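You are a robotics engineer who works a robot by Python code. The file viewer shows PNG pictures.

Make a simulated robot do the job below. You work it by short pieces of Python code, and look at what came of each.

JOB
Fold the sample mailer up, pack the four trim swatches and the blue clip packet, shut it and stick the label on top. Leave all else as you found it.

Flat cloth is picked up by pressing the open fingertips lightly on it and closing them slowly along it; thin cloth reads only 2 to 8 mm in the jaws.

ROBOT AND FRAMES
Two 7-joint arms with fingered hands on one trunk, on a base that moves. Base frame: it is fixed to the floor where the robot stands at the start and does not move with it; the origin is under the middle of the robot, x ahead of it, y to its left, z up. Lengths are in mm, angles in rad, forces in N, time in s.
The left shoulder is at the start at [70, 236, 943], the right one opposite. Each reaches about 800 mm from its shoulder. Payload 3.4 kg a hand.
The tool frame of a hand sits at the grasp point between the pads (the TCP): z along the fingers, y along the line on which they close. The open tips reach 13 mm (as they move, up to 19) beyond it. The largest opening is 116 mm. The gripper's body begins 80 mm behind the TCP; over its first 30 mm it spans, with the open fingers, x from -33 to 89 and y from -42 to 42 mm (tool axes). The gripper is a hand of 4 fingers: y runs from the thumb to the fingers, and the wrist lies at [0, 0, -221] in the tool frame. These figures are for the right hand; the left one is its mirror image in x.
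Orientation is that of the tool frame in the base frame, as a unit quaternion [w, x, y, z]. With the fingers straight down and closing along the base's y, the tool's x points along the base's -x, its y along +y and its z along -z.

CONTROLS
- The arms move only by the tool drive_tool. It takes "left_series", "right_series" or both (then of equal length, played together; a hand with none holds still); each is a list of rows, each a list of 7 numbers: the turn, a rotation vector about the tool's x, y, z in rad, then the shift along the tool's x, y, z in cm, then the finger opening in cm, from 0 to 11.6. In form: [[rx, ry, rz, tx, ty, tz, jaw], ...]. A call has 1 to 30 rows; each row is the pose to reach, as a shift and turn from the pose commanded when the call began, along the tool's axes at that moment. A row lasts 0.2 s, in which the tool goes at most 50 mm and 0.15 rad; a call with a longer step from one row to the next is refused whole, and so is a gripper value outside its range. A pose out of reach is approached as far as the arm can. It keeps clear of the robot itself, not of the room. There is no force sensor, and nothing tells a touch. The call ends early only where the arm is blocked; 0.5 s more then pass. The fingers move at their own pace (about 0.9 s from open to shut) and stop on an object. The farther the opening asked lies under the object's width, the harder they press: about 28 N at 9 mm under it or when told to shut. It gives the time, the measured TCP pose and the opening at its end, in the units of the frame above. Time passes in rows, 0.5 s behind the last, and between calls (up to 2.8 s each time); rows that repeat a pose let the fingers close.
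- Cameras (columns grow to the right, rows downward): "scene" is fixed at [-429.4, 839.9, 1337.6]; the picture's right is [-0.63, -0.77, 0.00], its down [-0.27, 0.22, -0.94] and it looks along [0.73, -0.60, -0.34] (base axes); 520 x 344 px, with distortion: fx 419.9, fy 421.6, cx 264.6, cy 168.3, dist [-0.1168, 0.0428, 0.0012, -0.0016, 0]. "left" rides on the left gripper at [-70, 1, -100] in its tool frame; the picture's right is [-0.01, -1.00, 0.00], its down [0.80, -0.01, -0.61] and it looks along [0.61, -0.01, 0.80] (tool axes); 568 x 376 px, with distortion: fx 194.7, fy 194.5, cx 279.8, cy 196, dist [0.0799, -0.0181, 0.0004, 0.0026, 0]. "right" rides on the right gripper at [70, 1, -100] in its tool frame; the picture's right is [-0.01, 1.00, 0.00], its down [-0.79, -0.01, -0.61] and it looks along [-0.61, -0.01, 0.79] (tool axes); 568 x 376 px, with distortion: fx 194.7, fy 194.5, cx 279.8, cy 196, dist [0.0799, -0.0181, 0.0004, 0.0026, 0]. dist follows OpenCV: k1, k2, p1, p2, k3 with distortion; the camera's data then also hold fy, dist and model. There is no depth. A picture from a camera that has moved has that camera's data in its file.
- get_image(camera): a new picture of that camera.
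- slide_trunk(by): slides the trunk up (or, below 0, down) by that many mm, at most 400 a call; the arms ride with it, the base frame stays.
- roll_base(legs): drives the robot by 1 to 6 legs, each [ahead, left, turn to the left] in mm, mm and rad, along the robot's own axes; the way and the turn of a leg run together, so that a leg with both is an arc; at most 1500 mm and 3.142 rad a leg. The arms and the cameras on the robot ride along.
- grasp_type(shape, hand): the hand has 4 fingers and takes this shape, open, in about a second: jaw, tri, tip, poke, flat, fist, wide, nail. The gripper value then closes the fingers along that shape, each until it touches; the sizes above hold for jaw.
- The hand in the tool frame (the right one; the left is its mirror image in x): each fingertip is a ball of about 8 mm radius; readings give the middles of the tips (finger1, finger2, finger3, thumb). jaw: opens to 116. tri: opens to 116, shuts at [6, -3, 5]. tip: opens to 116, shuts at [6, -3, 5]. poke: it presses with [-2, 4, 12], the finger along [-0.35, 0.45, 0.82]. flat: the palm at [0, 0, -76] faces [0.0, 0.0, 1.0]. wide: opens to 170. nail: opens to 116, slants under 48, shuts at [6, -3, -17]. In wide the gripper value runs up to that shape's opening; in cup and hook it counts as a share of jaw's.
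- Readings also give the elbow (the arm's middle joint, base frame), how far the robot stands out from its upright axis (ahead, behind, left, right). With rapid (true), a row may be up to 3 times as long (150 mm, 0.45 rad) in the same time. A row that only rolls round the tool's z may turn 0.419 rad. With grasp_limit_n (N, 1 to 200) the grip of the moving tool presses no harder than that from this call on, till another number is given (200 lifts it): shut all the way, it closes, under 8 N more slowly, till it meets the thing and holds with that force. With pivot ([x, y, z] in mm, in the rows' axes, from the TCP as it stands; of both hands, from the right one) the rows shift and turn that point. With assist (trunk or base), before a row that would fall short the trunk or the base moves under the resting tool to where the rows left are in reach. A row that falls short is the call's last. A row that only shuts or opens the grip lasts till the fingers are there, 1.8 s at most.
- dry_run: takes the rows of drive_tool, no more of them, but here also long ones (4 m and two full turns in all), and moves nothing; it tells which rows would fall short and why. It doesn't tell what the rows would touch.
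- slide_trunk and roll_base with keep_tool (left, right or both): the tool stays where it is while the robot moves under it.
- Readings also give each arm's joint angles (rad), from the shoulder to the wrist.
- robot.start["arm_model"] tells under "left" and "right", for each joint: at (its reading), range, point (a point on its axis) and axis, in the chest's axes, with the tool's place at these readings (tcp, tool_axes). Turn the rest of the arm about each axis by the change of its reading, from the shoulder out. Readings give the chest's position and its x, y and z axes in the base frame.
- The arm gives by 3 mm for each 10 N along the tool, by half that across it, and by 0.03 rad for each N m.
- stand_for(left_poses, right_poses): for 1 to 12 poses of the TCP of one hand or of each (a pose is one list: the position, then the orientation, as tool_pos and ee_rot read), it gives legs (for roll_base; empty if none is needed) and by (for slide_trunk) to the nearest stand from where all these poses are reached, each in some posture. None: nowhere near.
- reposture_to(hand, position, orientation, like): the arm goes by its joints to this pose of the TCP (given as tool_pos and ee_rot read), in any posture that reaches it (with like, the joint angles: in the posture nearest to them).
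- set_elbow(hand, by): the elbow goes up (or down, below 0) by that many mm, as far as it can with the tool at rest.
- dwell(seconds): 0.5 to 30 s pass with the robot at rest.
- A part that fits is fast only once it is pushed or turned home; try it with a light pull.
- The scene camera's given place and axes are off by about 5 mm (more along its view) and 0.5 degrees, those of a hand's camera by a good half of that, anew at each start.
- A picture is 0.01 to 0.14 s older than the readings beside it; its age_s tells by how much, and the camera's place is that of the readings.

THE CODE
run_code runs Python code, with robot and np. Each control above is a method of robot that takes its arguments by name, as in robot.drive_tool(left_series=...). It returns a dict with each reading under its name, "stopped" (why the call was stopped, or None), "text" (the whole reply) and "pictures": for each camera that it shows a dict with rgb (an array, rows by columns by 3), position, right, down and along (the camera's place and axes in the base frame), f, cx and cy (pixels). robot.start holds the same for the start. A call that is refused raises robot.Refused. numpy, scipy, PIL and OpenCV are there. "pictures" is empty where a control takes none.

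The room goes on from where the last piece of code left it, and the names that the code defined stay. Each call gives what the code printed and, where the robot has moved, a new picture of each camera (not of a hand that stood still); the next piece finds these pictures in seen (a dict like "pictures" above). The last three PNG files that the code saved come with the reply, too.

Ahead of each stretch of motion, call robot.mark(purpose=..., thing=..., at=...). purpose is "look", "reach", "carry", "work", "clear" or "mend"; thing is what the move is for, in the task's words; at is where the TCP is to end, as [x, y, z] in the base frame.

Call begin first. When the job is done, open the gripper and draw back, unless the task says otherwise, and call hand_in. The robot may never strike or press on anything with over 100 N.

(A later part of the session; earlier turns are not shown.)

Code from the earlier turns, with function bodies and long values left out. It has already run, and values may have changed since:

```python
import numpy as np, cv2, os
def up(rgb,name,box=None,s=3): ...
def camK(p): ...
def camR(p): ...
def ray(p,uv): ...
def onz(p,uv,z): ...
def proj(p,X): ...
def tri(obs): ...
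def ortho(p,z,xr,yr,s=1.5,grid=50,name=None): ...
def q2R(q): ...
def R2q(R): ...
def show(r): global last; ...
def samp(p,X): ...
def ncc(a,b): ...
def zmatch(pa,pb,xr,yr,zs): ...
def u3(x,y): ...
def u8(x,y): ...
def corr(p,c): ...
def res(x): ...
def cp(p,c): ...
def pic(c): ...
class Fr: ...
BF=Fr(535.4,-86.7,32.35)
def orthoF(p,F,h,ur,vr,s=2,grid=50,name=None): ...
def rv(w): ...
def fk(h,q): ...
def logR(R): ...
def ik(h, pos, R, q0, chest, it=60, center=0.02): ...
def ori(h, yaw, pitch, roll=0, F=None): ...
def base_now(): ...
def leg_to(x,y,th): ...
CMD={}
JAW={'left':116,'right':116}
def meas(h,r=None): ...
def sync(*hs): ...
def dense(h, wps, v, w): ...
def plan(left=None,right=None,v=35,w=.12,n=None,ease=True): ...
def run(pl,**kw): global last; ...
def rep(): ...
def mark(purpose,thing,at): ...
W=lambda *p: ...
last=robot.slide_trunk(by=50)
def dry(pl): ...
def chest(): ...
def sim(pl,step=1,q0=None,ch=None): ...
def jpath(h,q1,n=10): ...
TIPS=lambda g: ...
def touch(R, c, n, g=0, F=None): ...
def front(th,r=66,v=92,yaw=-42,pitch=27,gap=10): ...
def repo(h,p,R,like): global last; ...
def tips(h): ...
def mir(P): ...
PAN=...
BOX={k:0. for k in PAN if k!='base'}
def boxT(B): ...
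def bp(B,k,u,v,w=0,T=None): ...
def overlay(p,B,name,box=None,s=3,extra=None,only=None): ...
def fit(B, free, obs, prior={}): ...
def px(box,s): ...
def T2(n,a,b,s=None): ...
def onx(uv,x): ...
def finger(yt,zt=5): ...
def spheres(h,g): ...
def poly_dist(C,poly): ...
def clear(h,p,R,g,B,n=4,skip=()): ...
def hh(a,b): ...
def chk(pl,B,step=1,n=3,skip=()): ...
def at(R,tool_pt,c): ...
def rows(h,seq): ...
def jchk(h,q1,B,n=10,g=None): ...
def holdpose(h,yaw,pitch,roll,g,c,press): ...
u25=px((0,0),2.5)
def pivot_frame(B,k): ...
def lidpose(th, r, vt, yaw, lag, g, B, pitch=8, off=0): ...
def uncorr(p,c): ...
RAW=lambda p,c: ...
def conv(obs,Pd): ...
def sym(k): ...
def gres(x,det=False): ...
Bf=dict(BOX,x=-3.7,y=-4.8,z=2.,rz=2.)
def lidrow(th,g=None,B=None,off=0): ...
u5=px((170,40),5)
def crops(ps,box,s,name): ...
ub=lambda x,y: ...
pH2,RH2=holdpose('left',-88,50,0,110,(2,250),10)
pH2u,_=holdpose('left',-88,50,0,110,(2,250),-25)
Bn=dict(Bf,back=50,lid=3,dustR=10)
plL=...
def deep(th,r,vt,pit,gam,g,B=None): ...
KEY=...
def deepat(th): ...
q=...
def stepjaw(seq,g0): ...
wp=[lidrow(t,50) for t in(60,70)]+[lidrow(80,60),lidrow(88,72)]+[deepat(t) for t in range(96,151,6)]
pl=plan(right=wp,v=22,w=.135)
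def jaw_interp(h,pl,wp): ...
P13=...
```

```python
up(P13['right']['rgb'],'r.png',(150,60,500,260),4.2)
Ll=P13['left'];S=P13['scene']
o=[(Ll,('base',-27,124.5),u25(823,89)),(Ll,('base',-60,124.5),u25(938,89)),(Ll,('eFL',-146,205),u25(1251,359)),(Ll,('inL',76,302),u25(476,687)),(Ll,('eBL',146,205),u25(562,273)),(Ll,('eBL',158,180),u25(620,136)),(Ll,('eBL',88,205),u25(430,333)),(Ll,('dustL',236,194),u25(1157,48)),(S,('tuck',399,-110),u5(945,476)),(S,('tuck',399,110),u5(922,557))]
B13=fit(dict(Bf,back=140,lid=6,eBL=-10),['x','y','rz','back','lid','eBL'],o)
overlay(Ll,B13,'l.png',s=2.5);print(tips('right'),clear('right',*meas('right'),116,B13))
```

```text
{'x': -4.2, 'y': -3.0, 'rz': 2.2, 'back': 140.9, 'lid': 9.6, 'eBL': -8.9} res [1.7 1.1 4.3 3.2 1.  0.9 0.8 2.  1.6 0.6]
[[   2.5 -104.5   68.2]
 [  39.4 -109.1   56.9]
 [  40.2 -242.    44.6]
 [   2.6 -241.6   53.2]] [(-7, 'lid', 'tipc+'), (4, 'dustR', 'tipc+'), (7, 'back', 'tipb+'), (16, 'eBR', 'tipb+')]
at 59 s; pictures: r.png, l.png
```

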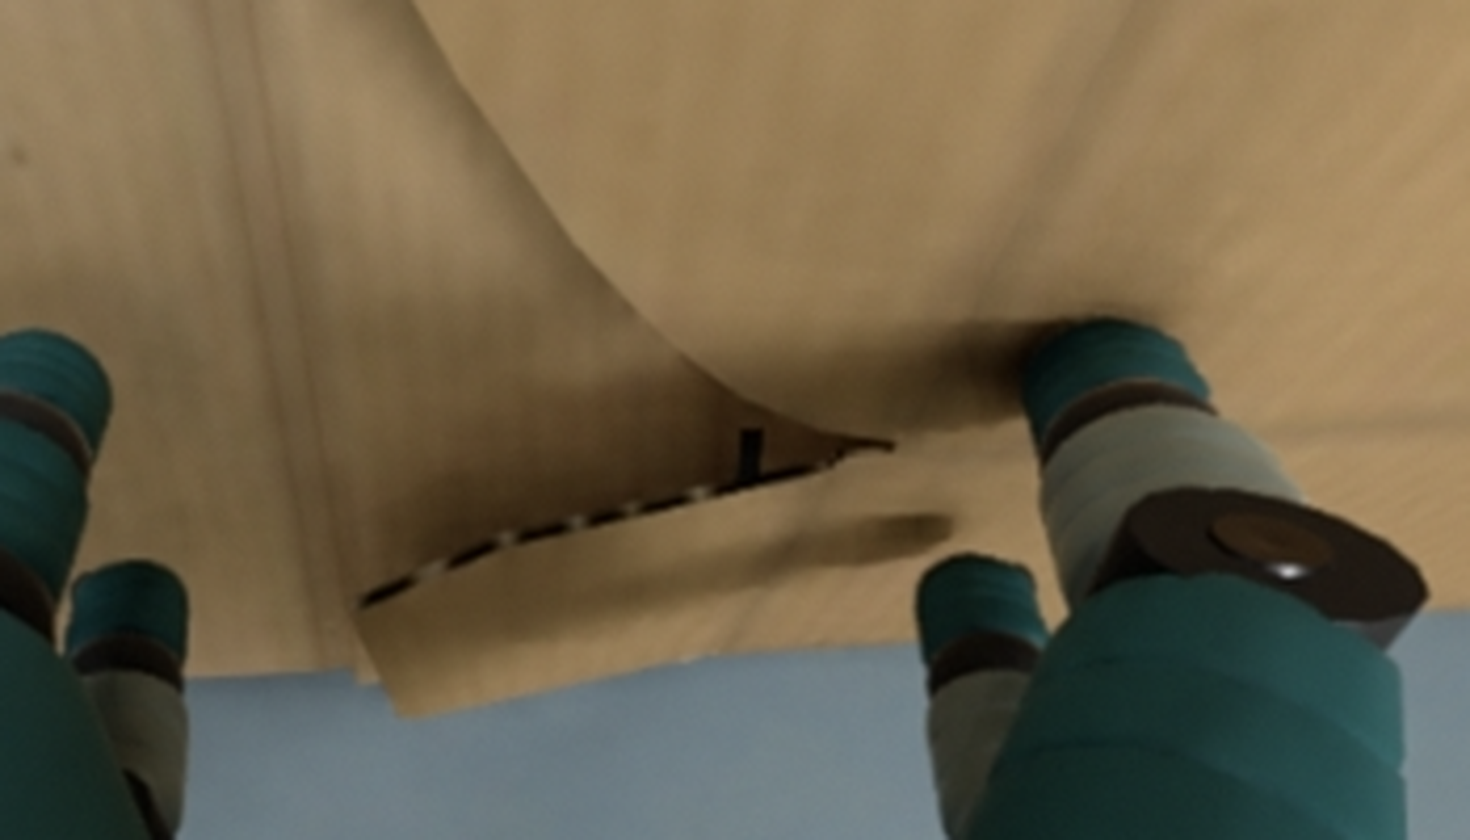

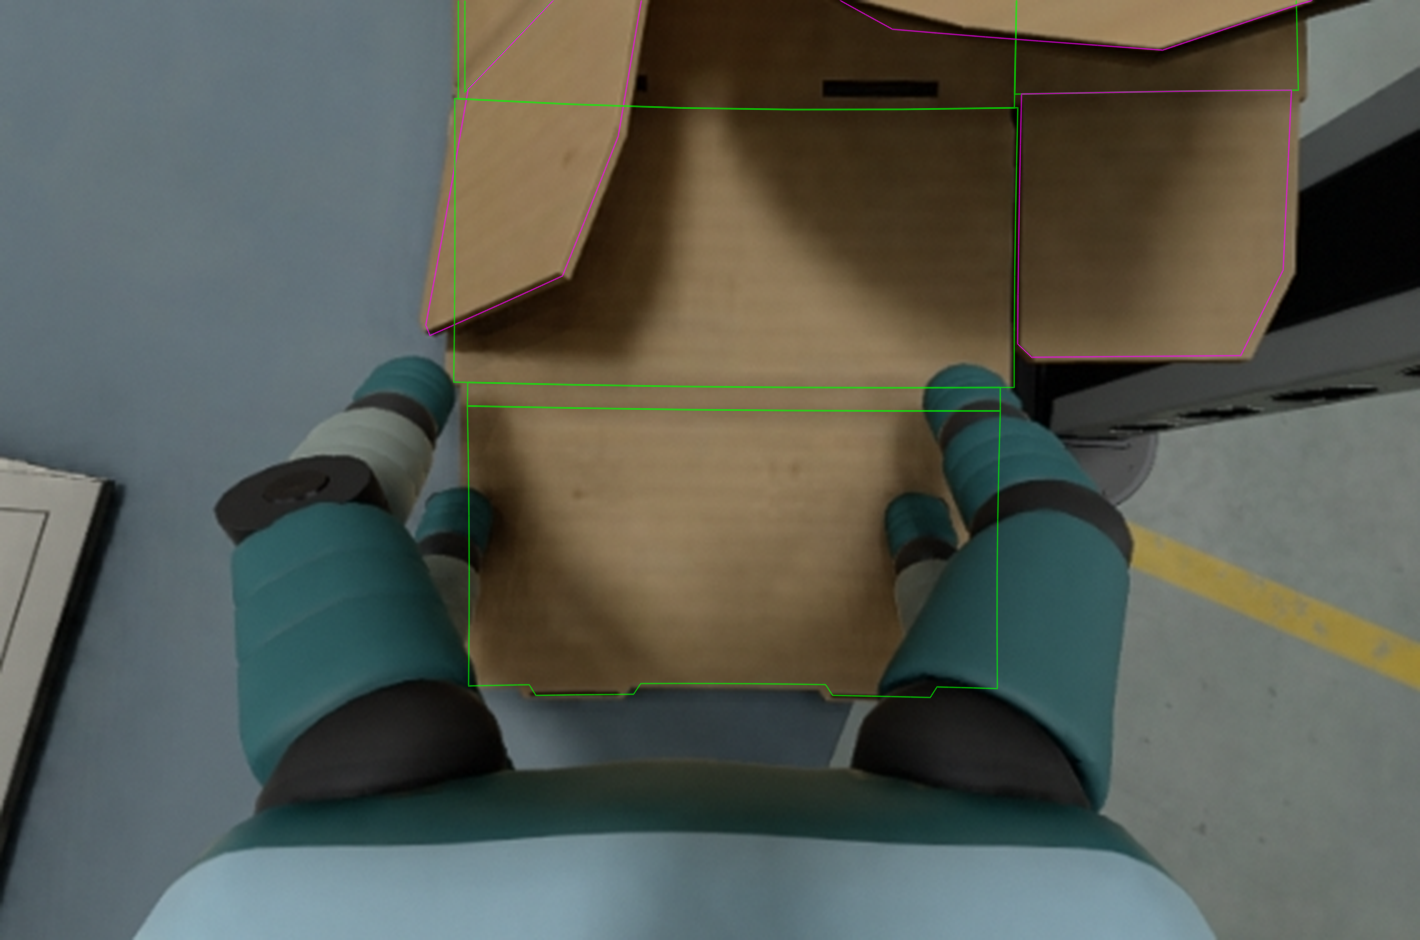

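```python
mark('work','sample mailer back wall crease',CMD['right'][0])
last=robot.dwell(seconds=4);rep()
wp=[deepat(t) for t in range(144,95,-6)]+[lidrow(88,72),lidrow(80,66),lidrow(70,66)]
pl=plan(right=wp,v=24,w=.135);jaw_interp('right',pl,wp);print([float(j) for p,R,j in pl['right']])
mark('work','sample mailer back wall and lid',wp[-1][0]);run(pl)
P14={c:pic(c) for c in('scene','left','right')}
overlay(P14['right'],dict(Bf,back=75,lid=6,dustR=10),'r.png',s=2.5);overlay(P14['left'],dict(Bf,back=75,lid=6,dustR=10),'l.png',s=2.5);overlay(P14['scene'],dict(Bf,back=75,lid=6,dustR=10),'s.png',(170,40,400,250),5)
```

```text
t 63.4
left F [  3.  237.6  22.4] err [ 0.6 -1.1  6.1] rot [ 0.006  0.013 -0.002] gap 109.7 q [ 0.18  0.71 -0.25  1.58  1.41 -1.45  0.2 ] elb [-304.  421.  209.]
right F [  24.4 -175.5   58.1] err [1.3 0.7 4.4] rot [0.013 0.004 0.003] gap 115.7 q [ 0.83  0.59 -0.93  1.48  1.16 -1.78 -0.89] elb [-182. -356.  264.]
[116.0, 116.0, 116.0, 116.0, 116.0, 116.0, 116.0, 116.0, 116.0, 116.0, 112.5, 106.2, 96.7, 83.1, 78.5, 74.3, 69.9, 66.0, 66.0, 66.0]
t 68.1
left F [  2.5 237.5  22.5] err [ 0.1 -1.1  6.2] rot [ 0.005  0.013 -0.003] gap 109.8 q [ 0.18  0.72 -0.25  1.58  1.41 -1.45  0.2 ] elb [-304.  421.  209.]
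right F [ 105.  -122.2  140.8] err [-0.   2.3  1.6] rot [0.009 0.006 0.002] gap 65.1 q [ 0.61  0.48 -0.44  0.99  2.1  -1.44  0.49] elb [-210. -340.  224.]
at 68 s; pictures: scene, right, r.png, l.png, s.png
```

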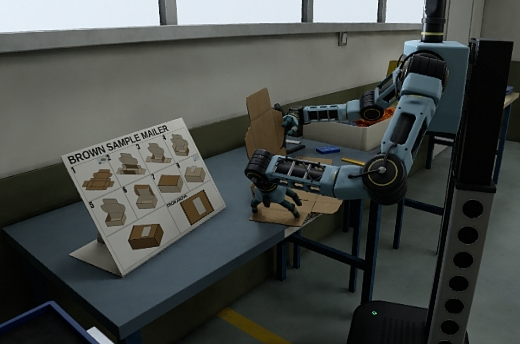

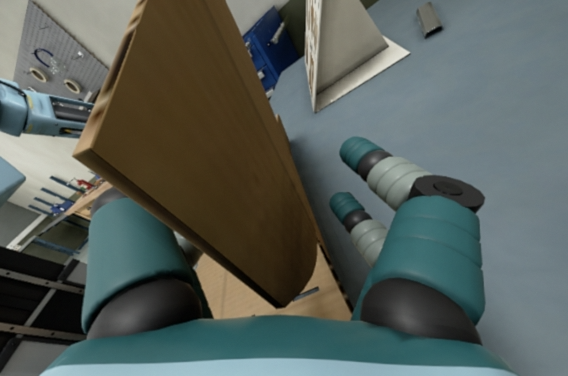

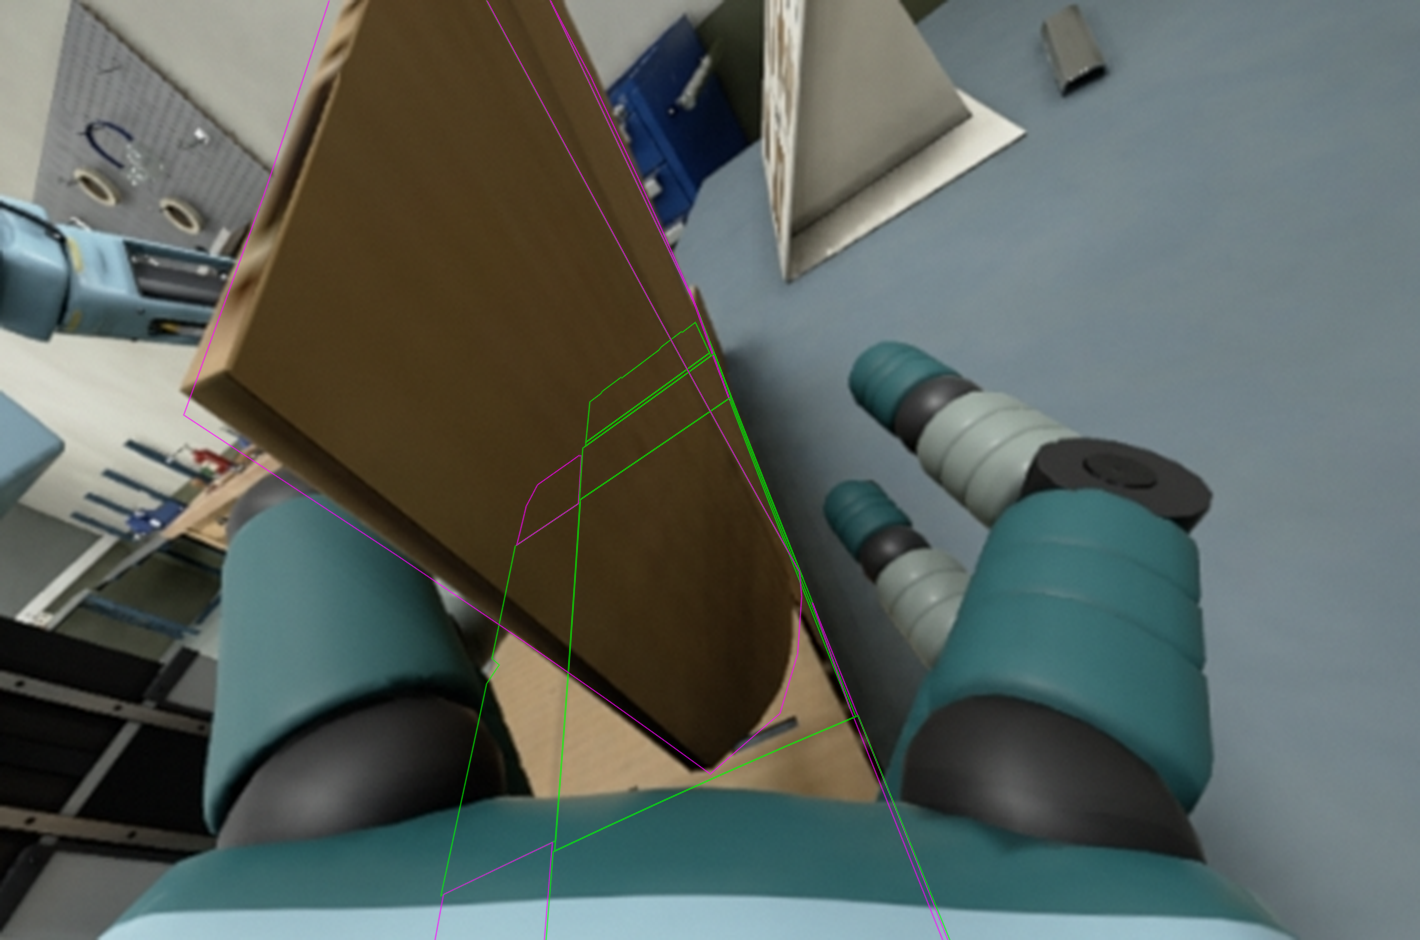

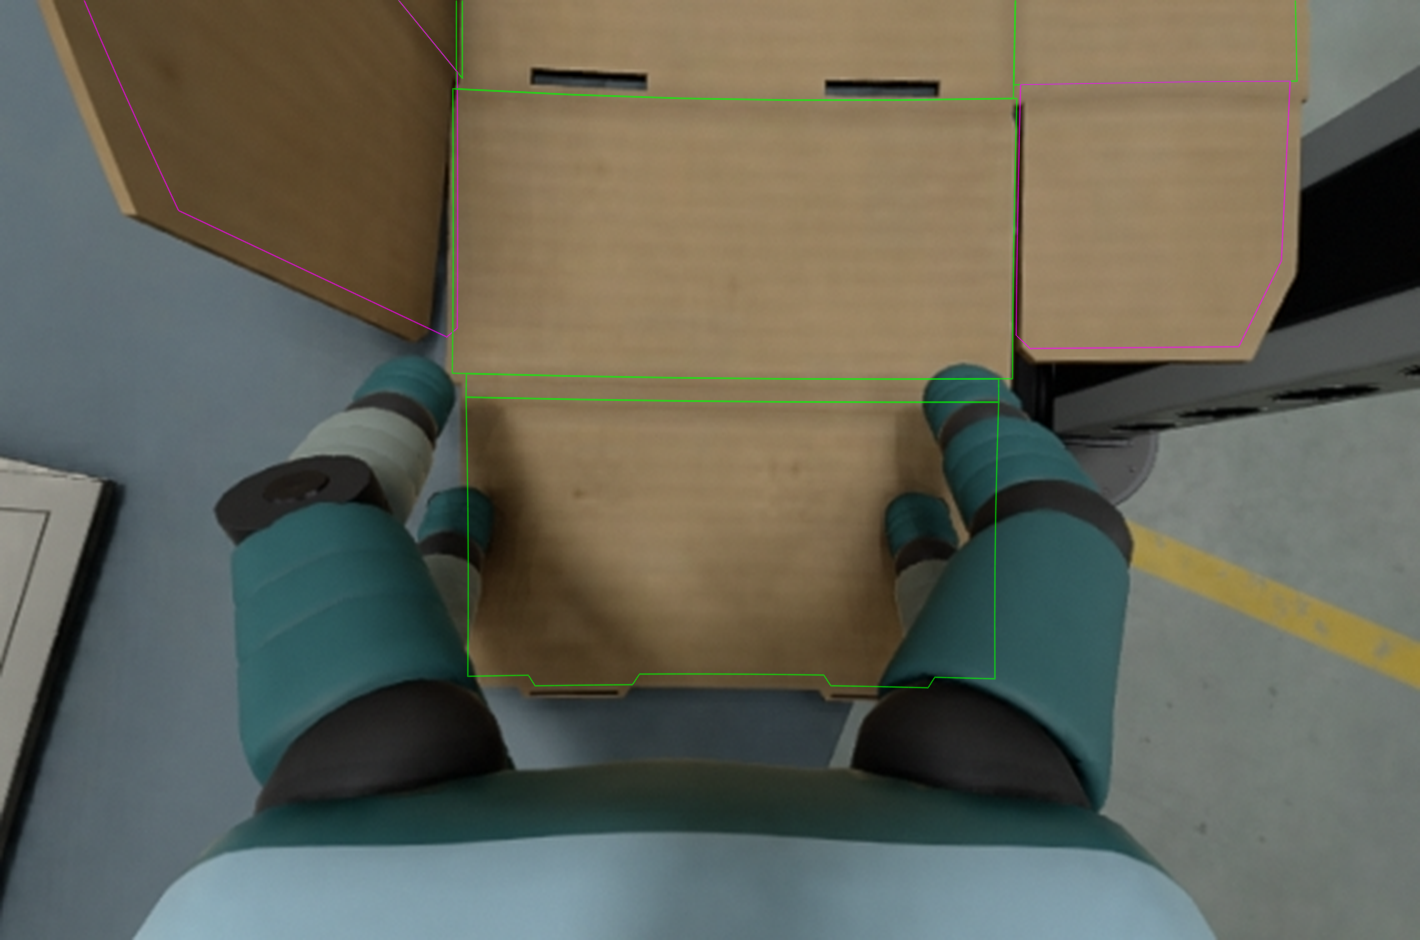

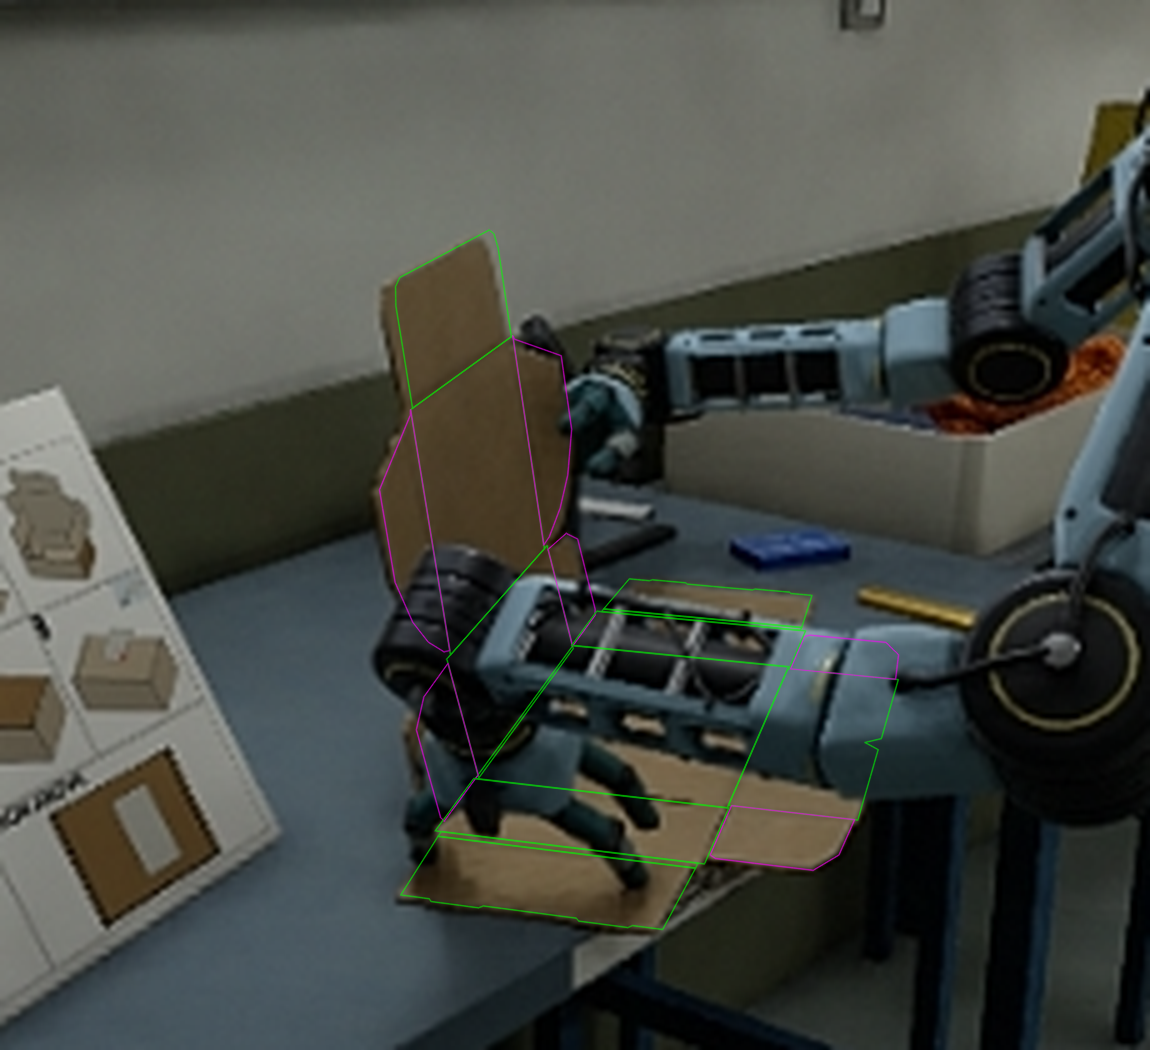

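```python
Ll=P14['left']
o=[(Ll,('base',-27,124.5),u25(825,89)),(Ll,('base',-60,124.5),u25(939,89)),(Ll,('base',27,124.5),u25(647,81)),(Ll,('base',60,124.5),u25(532,76)),(Ll,('eFL',-147,205),u25(1251,360)),(Ll,('inL',76,302),u25(476,687)),(Ll,('eBL',147,205),u25(133,212)),(Ll,('eBL',88,205),u25(414,339)),(P14['scene'],('tuck',399,110),u5(384,288)),(P14['scene'],('tuck',399,-110),u5(481,236))]
B14=fit(dict(Bf,back=73,lid=6,eBL=-6,eBR=-6,dustR=10),['x','y','z','rz','back','lid','eBL'],o,dict(z=1))
Bf=dict(BOX,x=-4.3,y=-3.6,z=2.,rz=2.1);BS=dict(B14,x=Bf['x'],y=Bf['y'],z=2.,rz=2.1)
def push(h,B,k,uv,R,g=0,side=-1,off=0):
    # the leading fingertip touches panel k at flat point uv, on its outer (side=-1) or inner face
    Rk,tk=boxT(B)[k];n=Rk[:,2]*side;c=Rk@np.array([uv[0],uv[1],(-2.6 if side<0 else 0)])+tk+n*(8+off)
    return touch(R,c,n,g),R,g
def frontrow(th,off=0):
    R=ori('left',np.interp(th,[0,90,140],[-40,-38,-42]),np.interp(th,[0,30,90,140],[36,32,32,55]))
    return push('left',dict(BS,front=th),'front',(-82-np.interp(th,[0,40],[70,66]),np.interp(th,[0,30,140],[100,95,75])),R,0,-1,off)
pH3,RH3=holdpose('right',0,90,180,90,(36,-62),5);pH3u,_=holdpose('right',0,90,180,90,(36,-62),-22)
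pF,RF,_=CMD['right']+(0,)
wR=[(pF-RF[:,2]*50,RF,66),(pF-RF[:,2]*90+BF.R@[-10,0,0],RF,66),(W(30,-205,135),ori('right',80,40,-25),90),(W(20,-110,95),ori('right',85,75,-70),90),(pH3u,RH3,90),(pH3,RH3,90,8)]
wL=[(CMD['left'][0]+[0,0,35],CMD['left'][1],110,18),(W(-95,235,62),ori('left',-68,38),0),(W(-185,205,42),ori('left',-50,30),0),(W(-208,165,-2),ori('left',-42,33),0,25),(W(-203,138,-30),ori('left',-40,36),0,25)]
pl=plan(left=wL,right=wR,v=38,w=.14);chk(pl,BS,1,2);dry(pl)
for th in(-10,0,15,30,60,90,110,125,138):
    a=frontrow(th);print(th,BF.l(a[0]).round(),clear('left',*a,dict(BS,front=th),4),hh(a,(pH3,RH3,90)),clear('right',pH3,RH3,90,dict(BS,front=th),1,skip=('base','table')))
```

```text
{'x': -5.5, 'y': -2.0, 'z': 2.7, 'rz': 1.5, 'back': 79.0, 'lid': -1.6, 'eBL': -7.8} res [1.6 1.1 0.2 0.8 2.4 5.1 1.3 1.4 0.6 0.5]
l 0 [  2. 239.  22.] [(-4, 'inL', 'tipb-'), (-2, 'table', 'tipb+')] hands 361
l 1 [  2. 239.  32.] [(6, 'inL', 'tipb-'), (9, 'table', 'tipb+')] hands 395
l 2 [  2. 239.  41.] [(15, 'inL', 'tipb-'), (18, 'table', 'tipb+')] hands 426
l 3 [  2. 239.  48.] [(22, 'eBL', 'tipc+'), (22, 'inL', 'tipb-')] hands 427
l 4 [  2. 239.  52.] [(26, 'inL', 'tipb-'), (28, 'table', 'tipb-')] hands 427
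l 5 [ -5. 239.  55.] [(28, 'inL', 'tipb-'), (31, 'table', 'tipb-')] hands 424
l 6 [-18. 239.  57.] [(30, 'inL', 'tipb-'), (33, 'table', 'tipb-')] hands 420
l 7 [-37. 239.  59.] [(32, 'inL', 'tipb-'), (34, 'table', 'tipb-')] hands 416
l 8 [-57. 238.  61.] [(33, 'inL', 'tipb-'), (35, 'table', 'tipb-')] hands 412
l 9 [-77. 237.  62.] [(34, 'inL', 'tipb-'), (36, 'table', 'tipb+')] hands 409
l 10 [-95. 235.  62.] [(34, 'inL', 'tipb+'), (37, 'table', 'tipb+')] hands 406
l 11 [-112.  232.   61.] [(36, 'inL', 'tipb+'), (42, 'table', 'tipb+')] hands 404
l 12 [-131.  228.   58.] [(43, 'eFL', 'tipb-'), (45, 'inL', 'tipb+')] hands 400
l 13 [-151.  223.   55.] [(36, 'eFL', 'tipb-'), (58, 'inL', 'tipb+')] hands 388
l 14 [-168.  217.   50.] [(33, 'eFL', 'tipb-'), (70, 'sideL', 'tipb+')] hands 371
l 15 [-181.  210.   45.] [(31, 'eFL', 'tipb+'), (77, 'table', 'tipb+')] hands 353
l 16 [-187.  201.   40.] [(28, 'eFL', 'tipb+'), (78, 'front', 'tipc-')] hands 331
l 17 [-192.  193.   33.] [(26, 'eFL', 'tipb+'), (69, 'front', 'tipc-')] hands 312
l 18 [-197.  186.   25.] [(26, 'eFL', 'tipb+'), (59, 'front', 'tipc-')] hands 296
l 19 [-201.  179.   16.] [(24, 'eFL', 'tipc+'), (51, 'front', 'tipc-')] hands 278
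l 20 [-204.  172.    7.] [(19, 'eFL', 'tipc+'), (43, 'front', 'tipc-')] hands 264
l 21 [-208.  166.   -1.] [(17, 'eFL', 'tipc+'), (38, 'front', 'tipc-')] hands 255
l 22 [-209.  159.   -9.] [(16, 'eFL', 'tipc+'), (33, 'front', 'tipc-')] hands 251
l 23 [-208.  151.  -18.] [(14, 'eFL', 'tipc+'), (27, 'front', 'tipc-')] hands 245
l 24 [-205.  142.  -26.] [(13, 'eFL', 'disc+'), (22, 'front', 'tipc+')] hands 237
l 25 [-203.  138.  -30.] [(12, 'eFL', 'midc+'), (20, 'front', 'tipc+')] hands 234
r 0 [ 105. -144.  142.] [(20, 'dustR', 'proc-'), (28, 'lid', 'tipb+')] hands 361
r 1 [ 100. -181.  146.] [(21, 'dustR', 'tipb+'), (30, 'eBR', 'tipb+')] hands 395
r 2 [  89. -214.  150.] [(40, 'dustR', 'tipc+'), (40, 'eBR', 'tipb+')] hands 426
r 3 [  84. -218.  150.] [(36, 'dustR', 'tipc+'), (46, 'eBR', 'tipb+')] hands 427
r 4 [  77. -221.  149.] [(31, 'dustR', 'tipc+'), (50, 'eBR', 'tipb+')] hands 427
r 5 [  70. -221.  147.] [(23, 'dustR', 'tipc+'), (53, 'eBR', 'tipb+')] hands 424
r 6 [  61. -219.  145.] [(14, 'dustR', 'tipc+'), (55, 'eBR', 'tipb+')] hands 420
r 7 [  53. -216.  143.] [(5, 'dustR', 'tipc+'), (56, 'eBR', 'tipb+')] hands 416
r 8 [  44. -213.  140.] [(2, 'dustR', 'tipc+'), (58, 'eBR', 'tipb+')] hands 412
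r 9 [  37. -209.  138.] [(11, 'dustR', 'tipc+'), (60, 'eBR', 'tipb+')] hands 409
r 10 [  30. -205.  135.] [(19, 'dustR', 'tipb+'), (61, 'eBR', 'tipb+')] hands 406
r 11 [  25. -199.  132.] [(15, 'dustR', 'tipb+'), (59, 'eBR', 'tipb+')] hands 404
r 12 [  21. -189.  128.] [(15, 'dustR', 'tipb+'), (57, 'eBR', 'tipb+')] hands 400
r 13 [  18. -176.  124.] [(19, 'dustR', 'knub+'), (46, 'lid', 'tipb+')] hands 388
r 14 [  17. -161.  119.] [(25, 'dustR', 'knub+'), (35, 'lid', 'tipb+')] hands 371
r 15 [  16. -146.  113.] [(31, 'dustR', 'tipb+'), (31, 'lid', 'tipb+')] hands 353
r 16 [  17. -130.  106.] [(31, 'lid', 'tipb+'), (36, 'dustR', 'knub+')] hands 331
r 17 [  19. -116.   99.] [(31, 'lid', 'tipb+'), (34, 'back', 'tipb+')] hands 312
r 18 [  22. -103.   89.] [(29, 'lid', 'tipb+'), (30, 'back', 'tipb+')] hands 296
r 19 [ 27. -85.  73.] [(25, 'back', 'tipb+'), (26, 'lid', 'disb+')] hands 278
r 20 [ 33. -70.  54.] [(20, 'back', 'tipb+'), (23, 'lid', 'midb+')] hands 264
r 21 [ 36. -62.  39.] [(19, 'back', 'tipb+'), (23, 'base', 'tipb-')] hands 255
r 22 [ 36. -62.  28.] [(13, 'base', 'tipc+'), (16, 'table', 'tipc+')] hands 251
r 23 [ 36. -62.  20.] [(5, 'base', 'tipc+'), (7, 'table', 'tipc+')] hands 245
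r 24 [ 36. -62.  13.] [(-2, 'base', 'tipc+'), (0, 'table', 'tipc+')] hands 237
r 25 [ 36. -62.  10.] [(-5, 'base', 'tipc+'), (-2, 'table', 'tipc+')] hands 234
rows 26 every row is in reach
-10 [-167.  102.  -34.] [(-9, 'front', 'disc+'), (-7, 'eFL', 'midc+'), (4, 'table', 'tipc+'), (52, 'sideL', 'knuc+')] (185, 'tipc+', 'tipc+') [(10, 'sideR', 'tipb-')]
0 [-172.  101.  -21.] [(-9, 'front', 'disc+'), (-6, 'eFL', 'midc+'), (8, 'table', 'tipc+'), (57, 'base', 'tipc+')] (186, 'tipc+', 'tipc+') [(10, 'sideR', 'tipb-')]
15 [-172.   95.   -4.] [(-9, 'front', 'disc+'), (-8, 'eFL', 'midc+'), (9, 'table', 'tipc+'), (58, 'base', 'tipc+')] (182, 'tipc+', 'midc+') [(10, 'sideR', 'tipb-')]
30 [-167.   91.   12.] [(-10, 'front', 'midc+'), (-8, 'eFL', 'midc+'), (19, 'table', 'tipc+'), (58, 'base', 'tipc+')] (174, 'tipc+', 'knuc+') [(10, 'sideR', 'tipb-')]
60 [-147.   85.   40.] [(-5, 'front', 'midc+'), (-3, 'eFL', 'midc+'), (14, 'table', 'tipb+'), (51, 'base', 'tipb+')] (150, 'tipc+', 'knuc+') [(10, 'sideR', 'tipb-')]
90 [-115.   80.   53.] [(0, 'front', 'tipc+'), (7, 'eFL', 'midc+'), (27, 'table', 'tipb+'), (33, 'base', 'tipb+')] (121, 'tipc+', 'knuc+') [(10, 'sideR', 'tipb-')]
110 [-92.  78.  57.] [(0, 'front', 'tipc+'), (14, 'eFL', 'knuc+'), (30, 'base', 'tipb+'), (32, 'table', 'tipb+')] (100, 'tipc+', 'knuc+') [(10, 'sideR', 'tipb-')]
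125 [-71.  72.  60.] [(0, 'front', 'tipc+'), (14, 'eFL', 'midb+'), (33, 'base', 'tipb+'), (36, 'table', 'tipb+')] (80, 'tipc-', 'knuc+') [(10, 'sideR', 'tipb-')]
138 [-50.  64.  60.] [(0, 'front', 'tipb+'), (20, 'eFL', 'midb+'), (35, 'base', 'tipb+'), (37, 'table', 'tipb+')] (58, 'tipc-', 'knuc+') [(10, 'sideR', 'tipb-')]
at 68 s; pictures: scene
```

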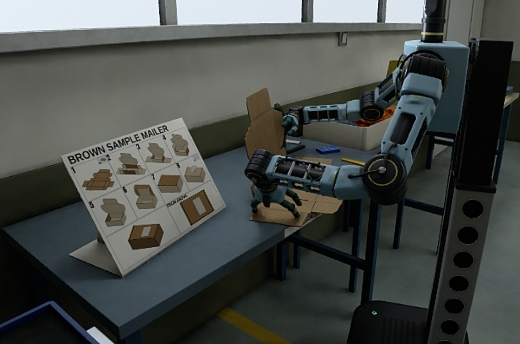

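```python
def pdist(h,p,R,g,B,k):
    C,r,nm=spheres(h,g);Rk,tk=boxT(B)[k];c=(BF.l(C@R.T+p)-tk)@Rk
    return (np.hypot(poly_dist(c,PAN[k][3]),np.maximum(np.abs(c[:,2]+1.3)-1.3,0))-r).min()
def push(h,B,k,uv,R,g=0,side=-1,off=0):
    Rk,tk=boxT(B)[k];n=Rk[:,2]*side;c=Rk@np.array([uv[0],uv[1],(-2.6 if side<0 else 0)])+tk+n*8
    p=touch(R,c,n,g);nw=BF.R@n;s=45.
    while s>0 and pdist(h,p+nw*s,R,g,B,k)>0: s-=1
    return p+nw*(s+off),R,g
def frontrow(th,off=0):
    R=ori('left',np.interp(th,[0,90,140],[-32,-33,-40]),np.interp(th,[0,30,90,140],[33,28,32,55]))
    return push('left',dict(BS,front=th),'front',(-82-np.interp(th,[0,40],[68,64]),np.interp(th,[0,30,140],[88,82,70])),R,0,-1,off)
wR=[(pF-RF[:,2]*60,RF,66),(pF-RF[:,2]*105+BF.R@[-12,0,0],RF,66),(W(15,-222,135),ori('right',80,40,-25),90),(W(12,-115,95),ori('right',85,75,-70),90),(pH3u,RH3,90),(pH3,RH3,90,8)]
f0=frontrow(0,12)
wL=[(CMD['left'][0]+[0,0,35],CMD['left'][1],110,18),(W(-95,235,62),ori('left',-68,38),0),(W(-185,205,42),ori('left',-50,30),0),(W(-208,155,-8),ori('left',-40,33),0,25),(W(-202,118,-40),ori('left',-34,33),0,25),f0+(25,)]
pl=plan(left=wL,right=wR,v=38,w=.14);chk(pl,BS,2,1)
for th in(0,15,30,60,90,110,125,138):
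    a=frontrow(th);print(th,BF.l(a[0]).round(),clear('left',*a,dict(BS,front=th),3))
if dry(pl):
    mark('reach','sample mailer base and front wall',f0[0]);run(pl)
    P15={c:pic(c) for c in('scene','left','right')}
    overlay(P15['right'],BS,'r.png',s=2.5);overlay(P15['scene'],BS,'s.png',(170,40,400,250),5)
```

```text
l 0 [  2. 239.  23.] [(-3, 'inL', 'tipb-')] hands 360
l 2 [  2. 239.  45.] [(19, 'inL', 'tipb-')] hands 431
l 4 [ -3. 239.  54.] [(28, 'inL', 'tipb-')] hands 443
l 6 [-41. 239.  60.] [(32, 'inL', 'tipb-')] hands 441
l 8 [-88. 236.  62.] [(34, 'inL', 'tipb+')] hands 433
l 10 [-131.  228.   59.] [(43, 'eFL', 'tipb-')] hands 423
l 12 [-173.  215.   48.] [(33, 'eFL', 'tipb+')] hands 415
l 14 [-191.  195.   35.] [(27, 'eFL', 'tipb+')] hands 387
l 16 [-200.  177.   17.] [(24, 'eFL', 'tipc+')] hands 340
l 18 [-207.  159.   -4.] [(15, 'eFL', 'tipc+')] hands 301
l 20 [-209.  139.  -23.] [(17, 'eFL', 'tipc+')] hands 265
l 22 [-202.  119.  -40.] [(17, 'eFL', 'midc+')] hands 230
l 24 [-187.  100.  -49.] [(7, 'eFL', 'knuc+')] hands 206
l 26 [-170.   87.  -53.] [(0, 'eFL', 'proc+')] hands 184
r 0 [ 106. -143.  142.] [(19, 'dustR', 'proc-')] hands 360
r 2 [  89. -220.  151.] [(33, 'dustR', 'tipc+')] hands 431
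r 4 [  76. -237.  151.] [(42, 'dustR', 'tipc+')] hands 443
r 6 [  57. -238.  148.] [(32, 'dustR', 'tipc+')] hands 441
r 8 [  37. -233.  143.] [(23, 'dustR', 'tipc+')] hands 433
r 10 [  20. -225.  137.] [(31, 'dustR', 'tipc+')] hands 423
r 12 [   8. -212.  131.] [(35, 'dustR', 'tipb+')] hands 415
r 14 [   3. -185.  122.] [(34, 'dustR', 'knub+')] hands 387
r 16 [   4. -151.  112.] [(42, 'dustR', 'tipb+')] hands 340
r 18 [  11. -119.   98.] [(39, 'lid', 'tipb+')] hands 301
r 20 [ 25. -86.  70.] [(27, 'back', 'tipb+')] hands 265
r 22 [ 36. -62.  38.] [(19, 'back', 'tipb+')] hands 230
r 24 [ 36. -62.  19.] [(4, 'base', 'tipc+')] hands 206
r 26 [ 36. -62.  10.] [(-5, 'base', 'tipc+')] hands 184
0 [-170.   87.  -41.] [(-9, 'eFL', 'knuc+'), (-1, 'front', 'midc+'), (2, 'table', 'tipc+')]
15 [-174.   81.  -24.] [(-2, 'eFL', 'knuc+'), (0, 'front', 'knuc+'), (5, 'table', 'tipc+')]
30 [-171.   76.   -1.] [(0, 'eFL', 'knuc+'), (0, 'front', 'knuc+'), (8, 'table', 'tipc+')]
60 [-146.   72.   37.] [(0, 'front', 'midc+'), (2, 'eFL', 'knuc+'), (10, 'table', 'tipb+')]
90 [-115.   70.   51.] [(0, 'front', 'tipc+'), (10, 'eFL', 'knuc+'), (25, 'table', 'tipb+')]
110 [-93.  70.  55.] [(0, 'front', 'tipc+'), (16, 'eFL', 'knuc+'), (28, 'base', 'tipb+')]
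125 [-73.  67.  57.] [(0, 'front', 'tipc+'), (19, 'eFL', 'midb+'), (30, 'base', 'tipb+')]
138 [-52.  60.  58.] [(0, 'front', 'tipb+'), (22, 'eFL', 'knub+'), (32, 'base', 'tipb+')]
rows 27 every row is in reach
t 74.1
left F [-170.    85.9  -53.1] err [-0.3 -0.6 -0.3] rot [ 0.     0.    -0.002] gap 0.0 q [-1.   -0.16 -0.12  2.04  1.08 -0.44  0.  ] elb [-579.  203.  237.]
right F [ 35.3 -59.   14. ] err [-0.7  3.   3.7] rot [0.001 0.002 0.003] gap 90.3 q [ 0.86  0.35 -1.16  1.44  0.91 -1.59 -0.63] elb [-162. -293.  247.]
at 74 s; pictures: scene, right, left, r.png, s.png
```

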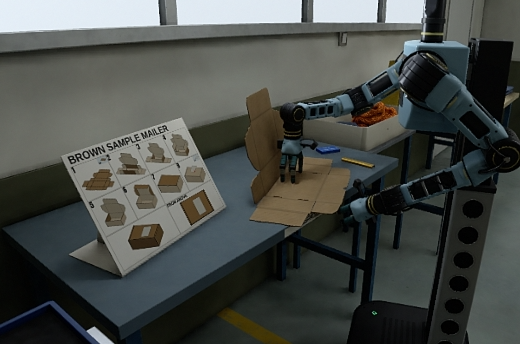

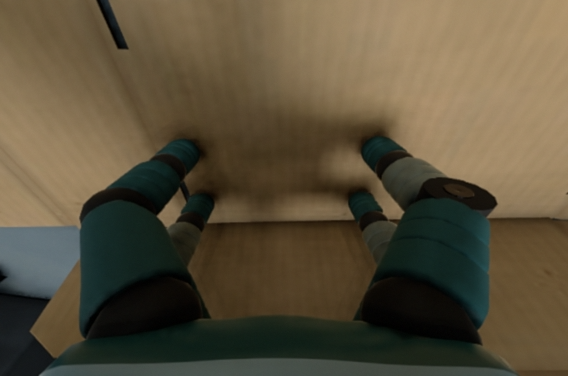

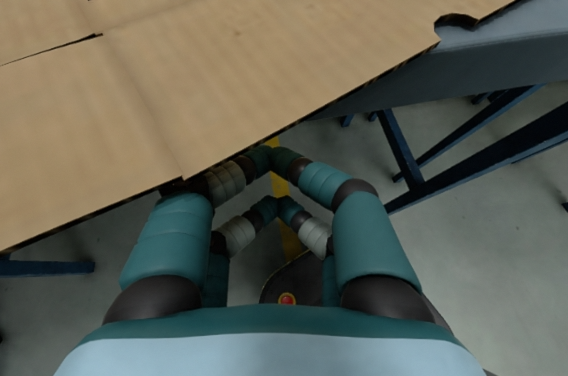

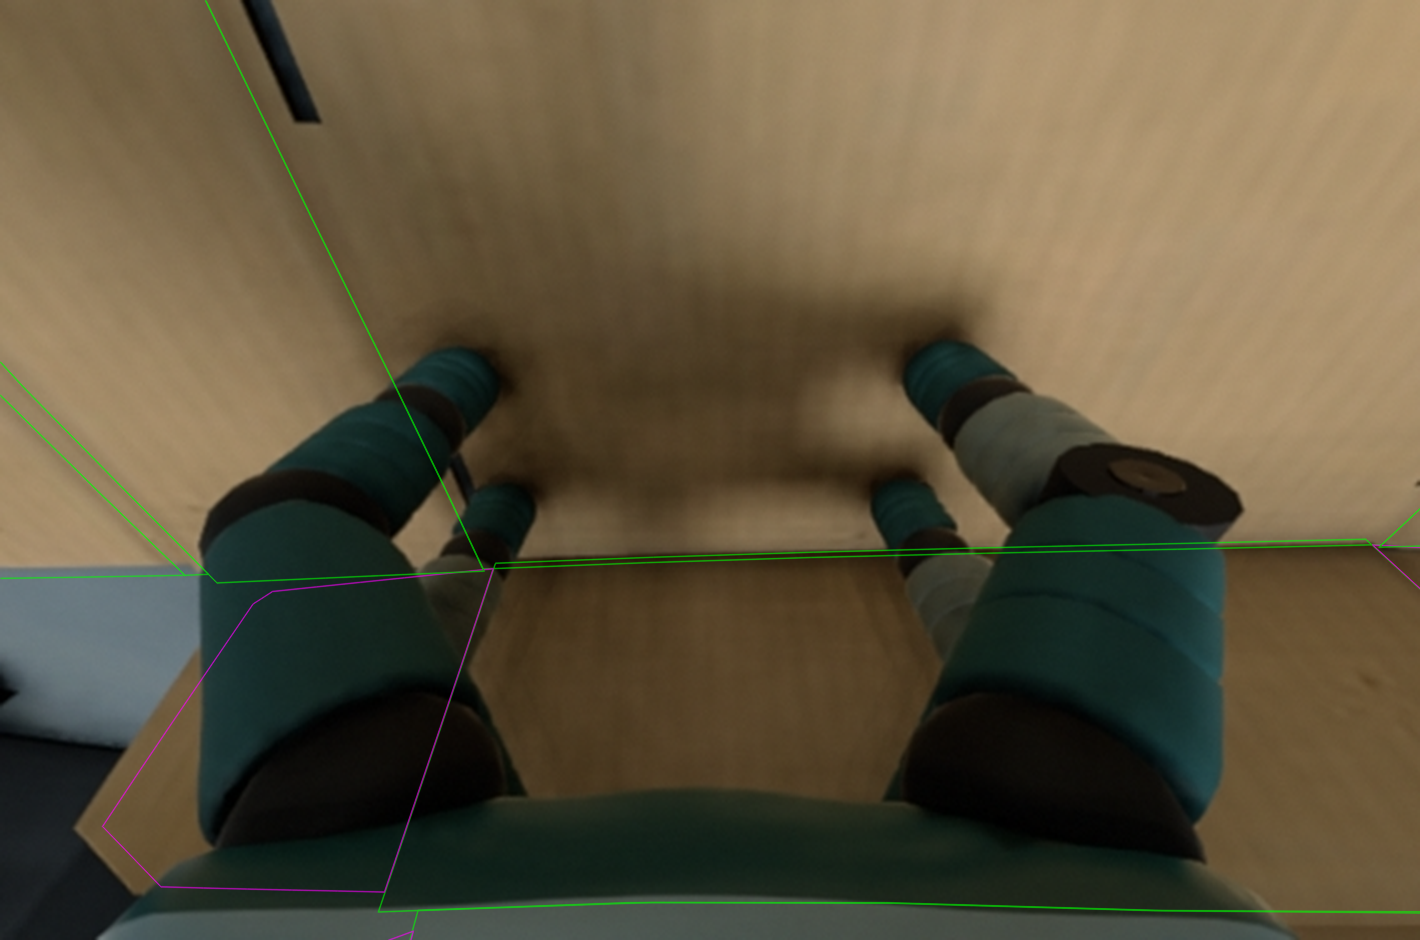

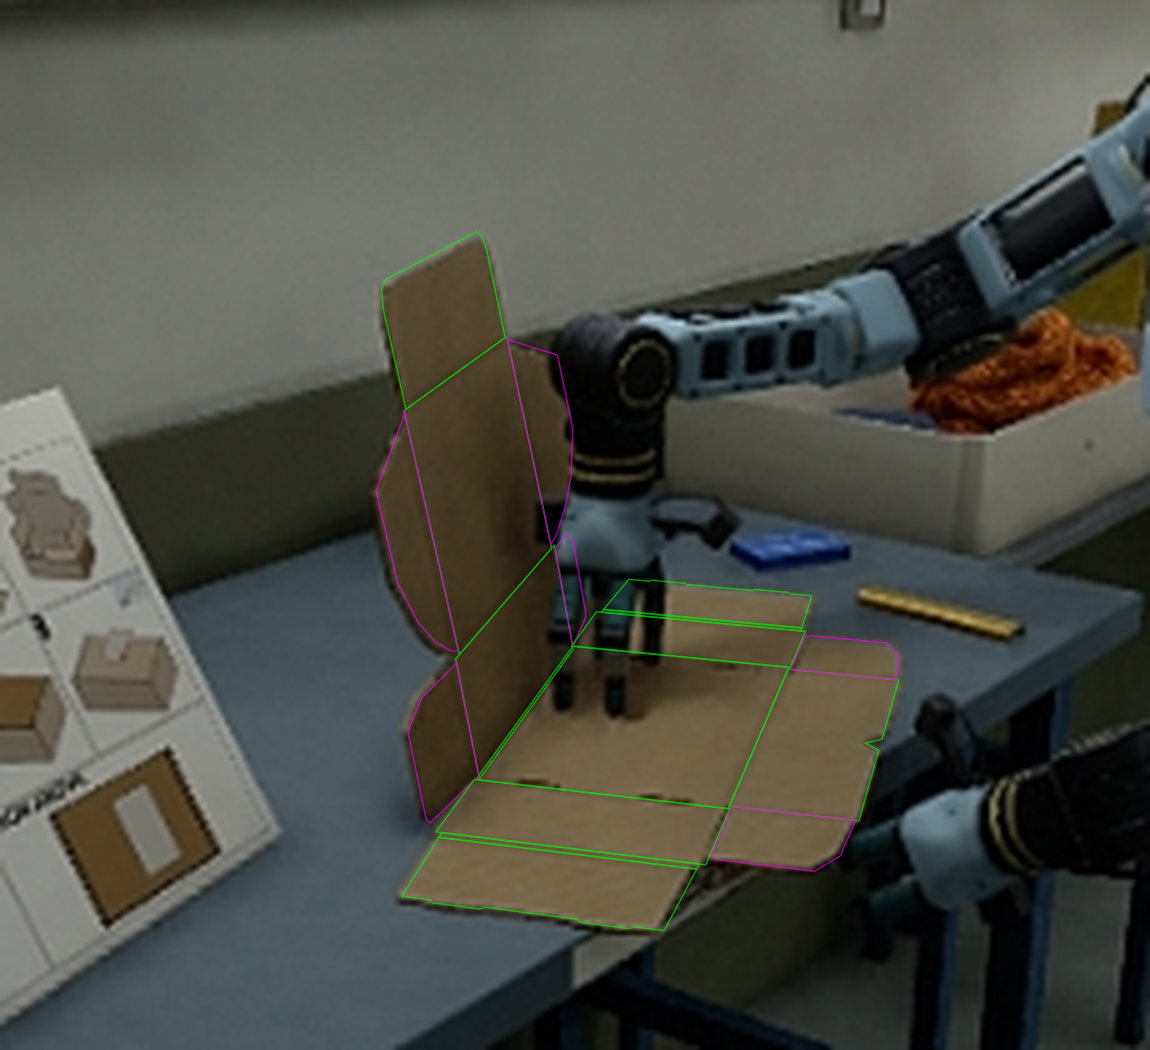

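```python
wp=[frontrow(t) for t in(15,30,45,60,75,90,105,120,130,138)]
pl=plan(left=wp,v=15,w=.1)
if dry(pl):
    mark('work','sample mailer front wall',wp[-1][0]);run(pl)
    P16={c:pic(c) for c in('scene','left')}
    overlay(P16['left'],dict(BS,front=136),'l.png',s=2.5);overlay(P16['scene'],dict(BS,front=136),'s.png',(220,120,380,250),8)
```

```text
rows 15 every row is in reach
t 78.9
left F [-52.7  60.3  59.1] err [-0.4  0.4  1.6] rot [ 0.003 -0.006  0.006] gap 0.0 q [-0.27  0.12 -0.44  2.28  0.12 -1.37  1.35] elb [-416.  268.  140.]
right F [ 35.6 -58.6  14. ] err [-0.4  3.4  3.7] rot [-0.001  0.004  0.003] gap 90.6 q [ 0.87  0.34 -1.16  1.44  0.91 -1.59 -0.63] elb [-162. -293.  247.]
at 79 s; pictures: scene, left, l.png, s.png
```

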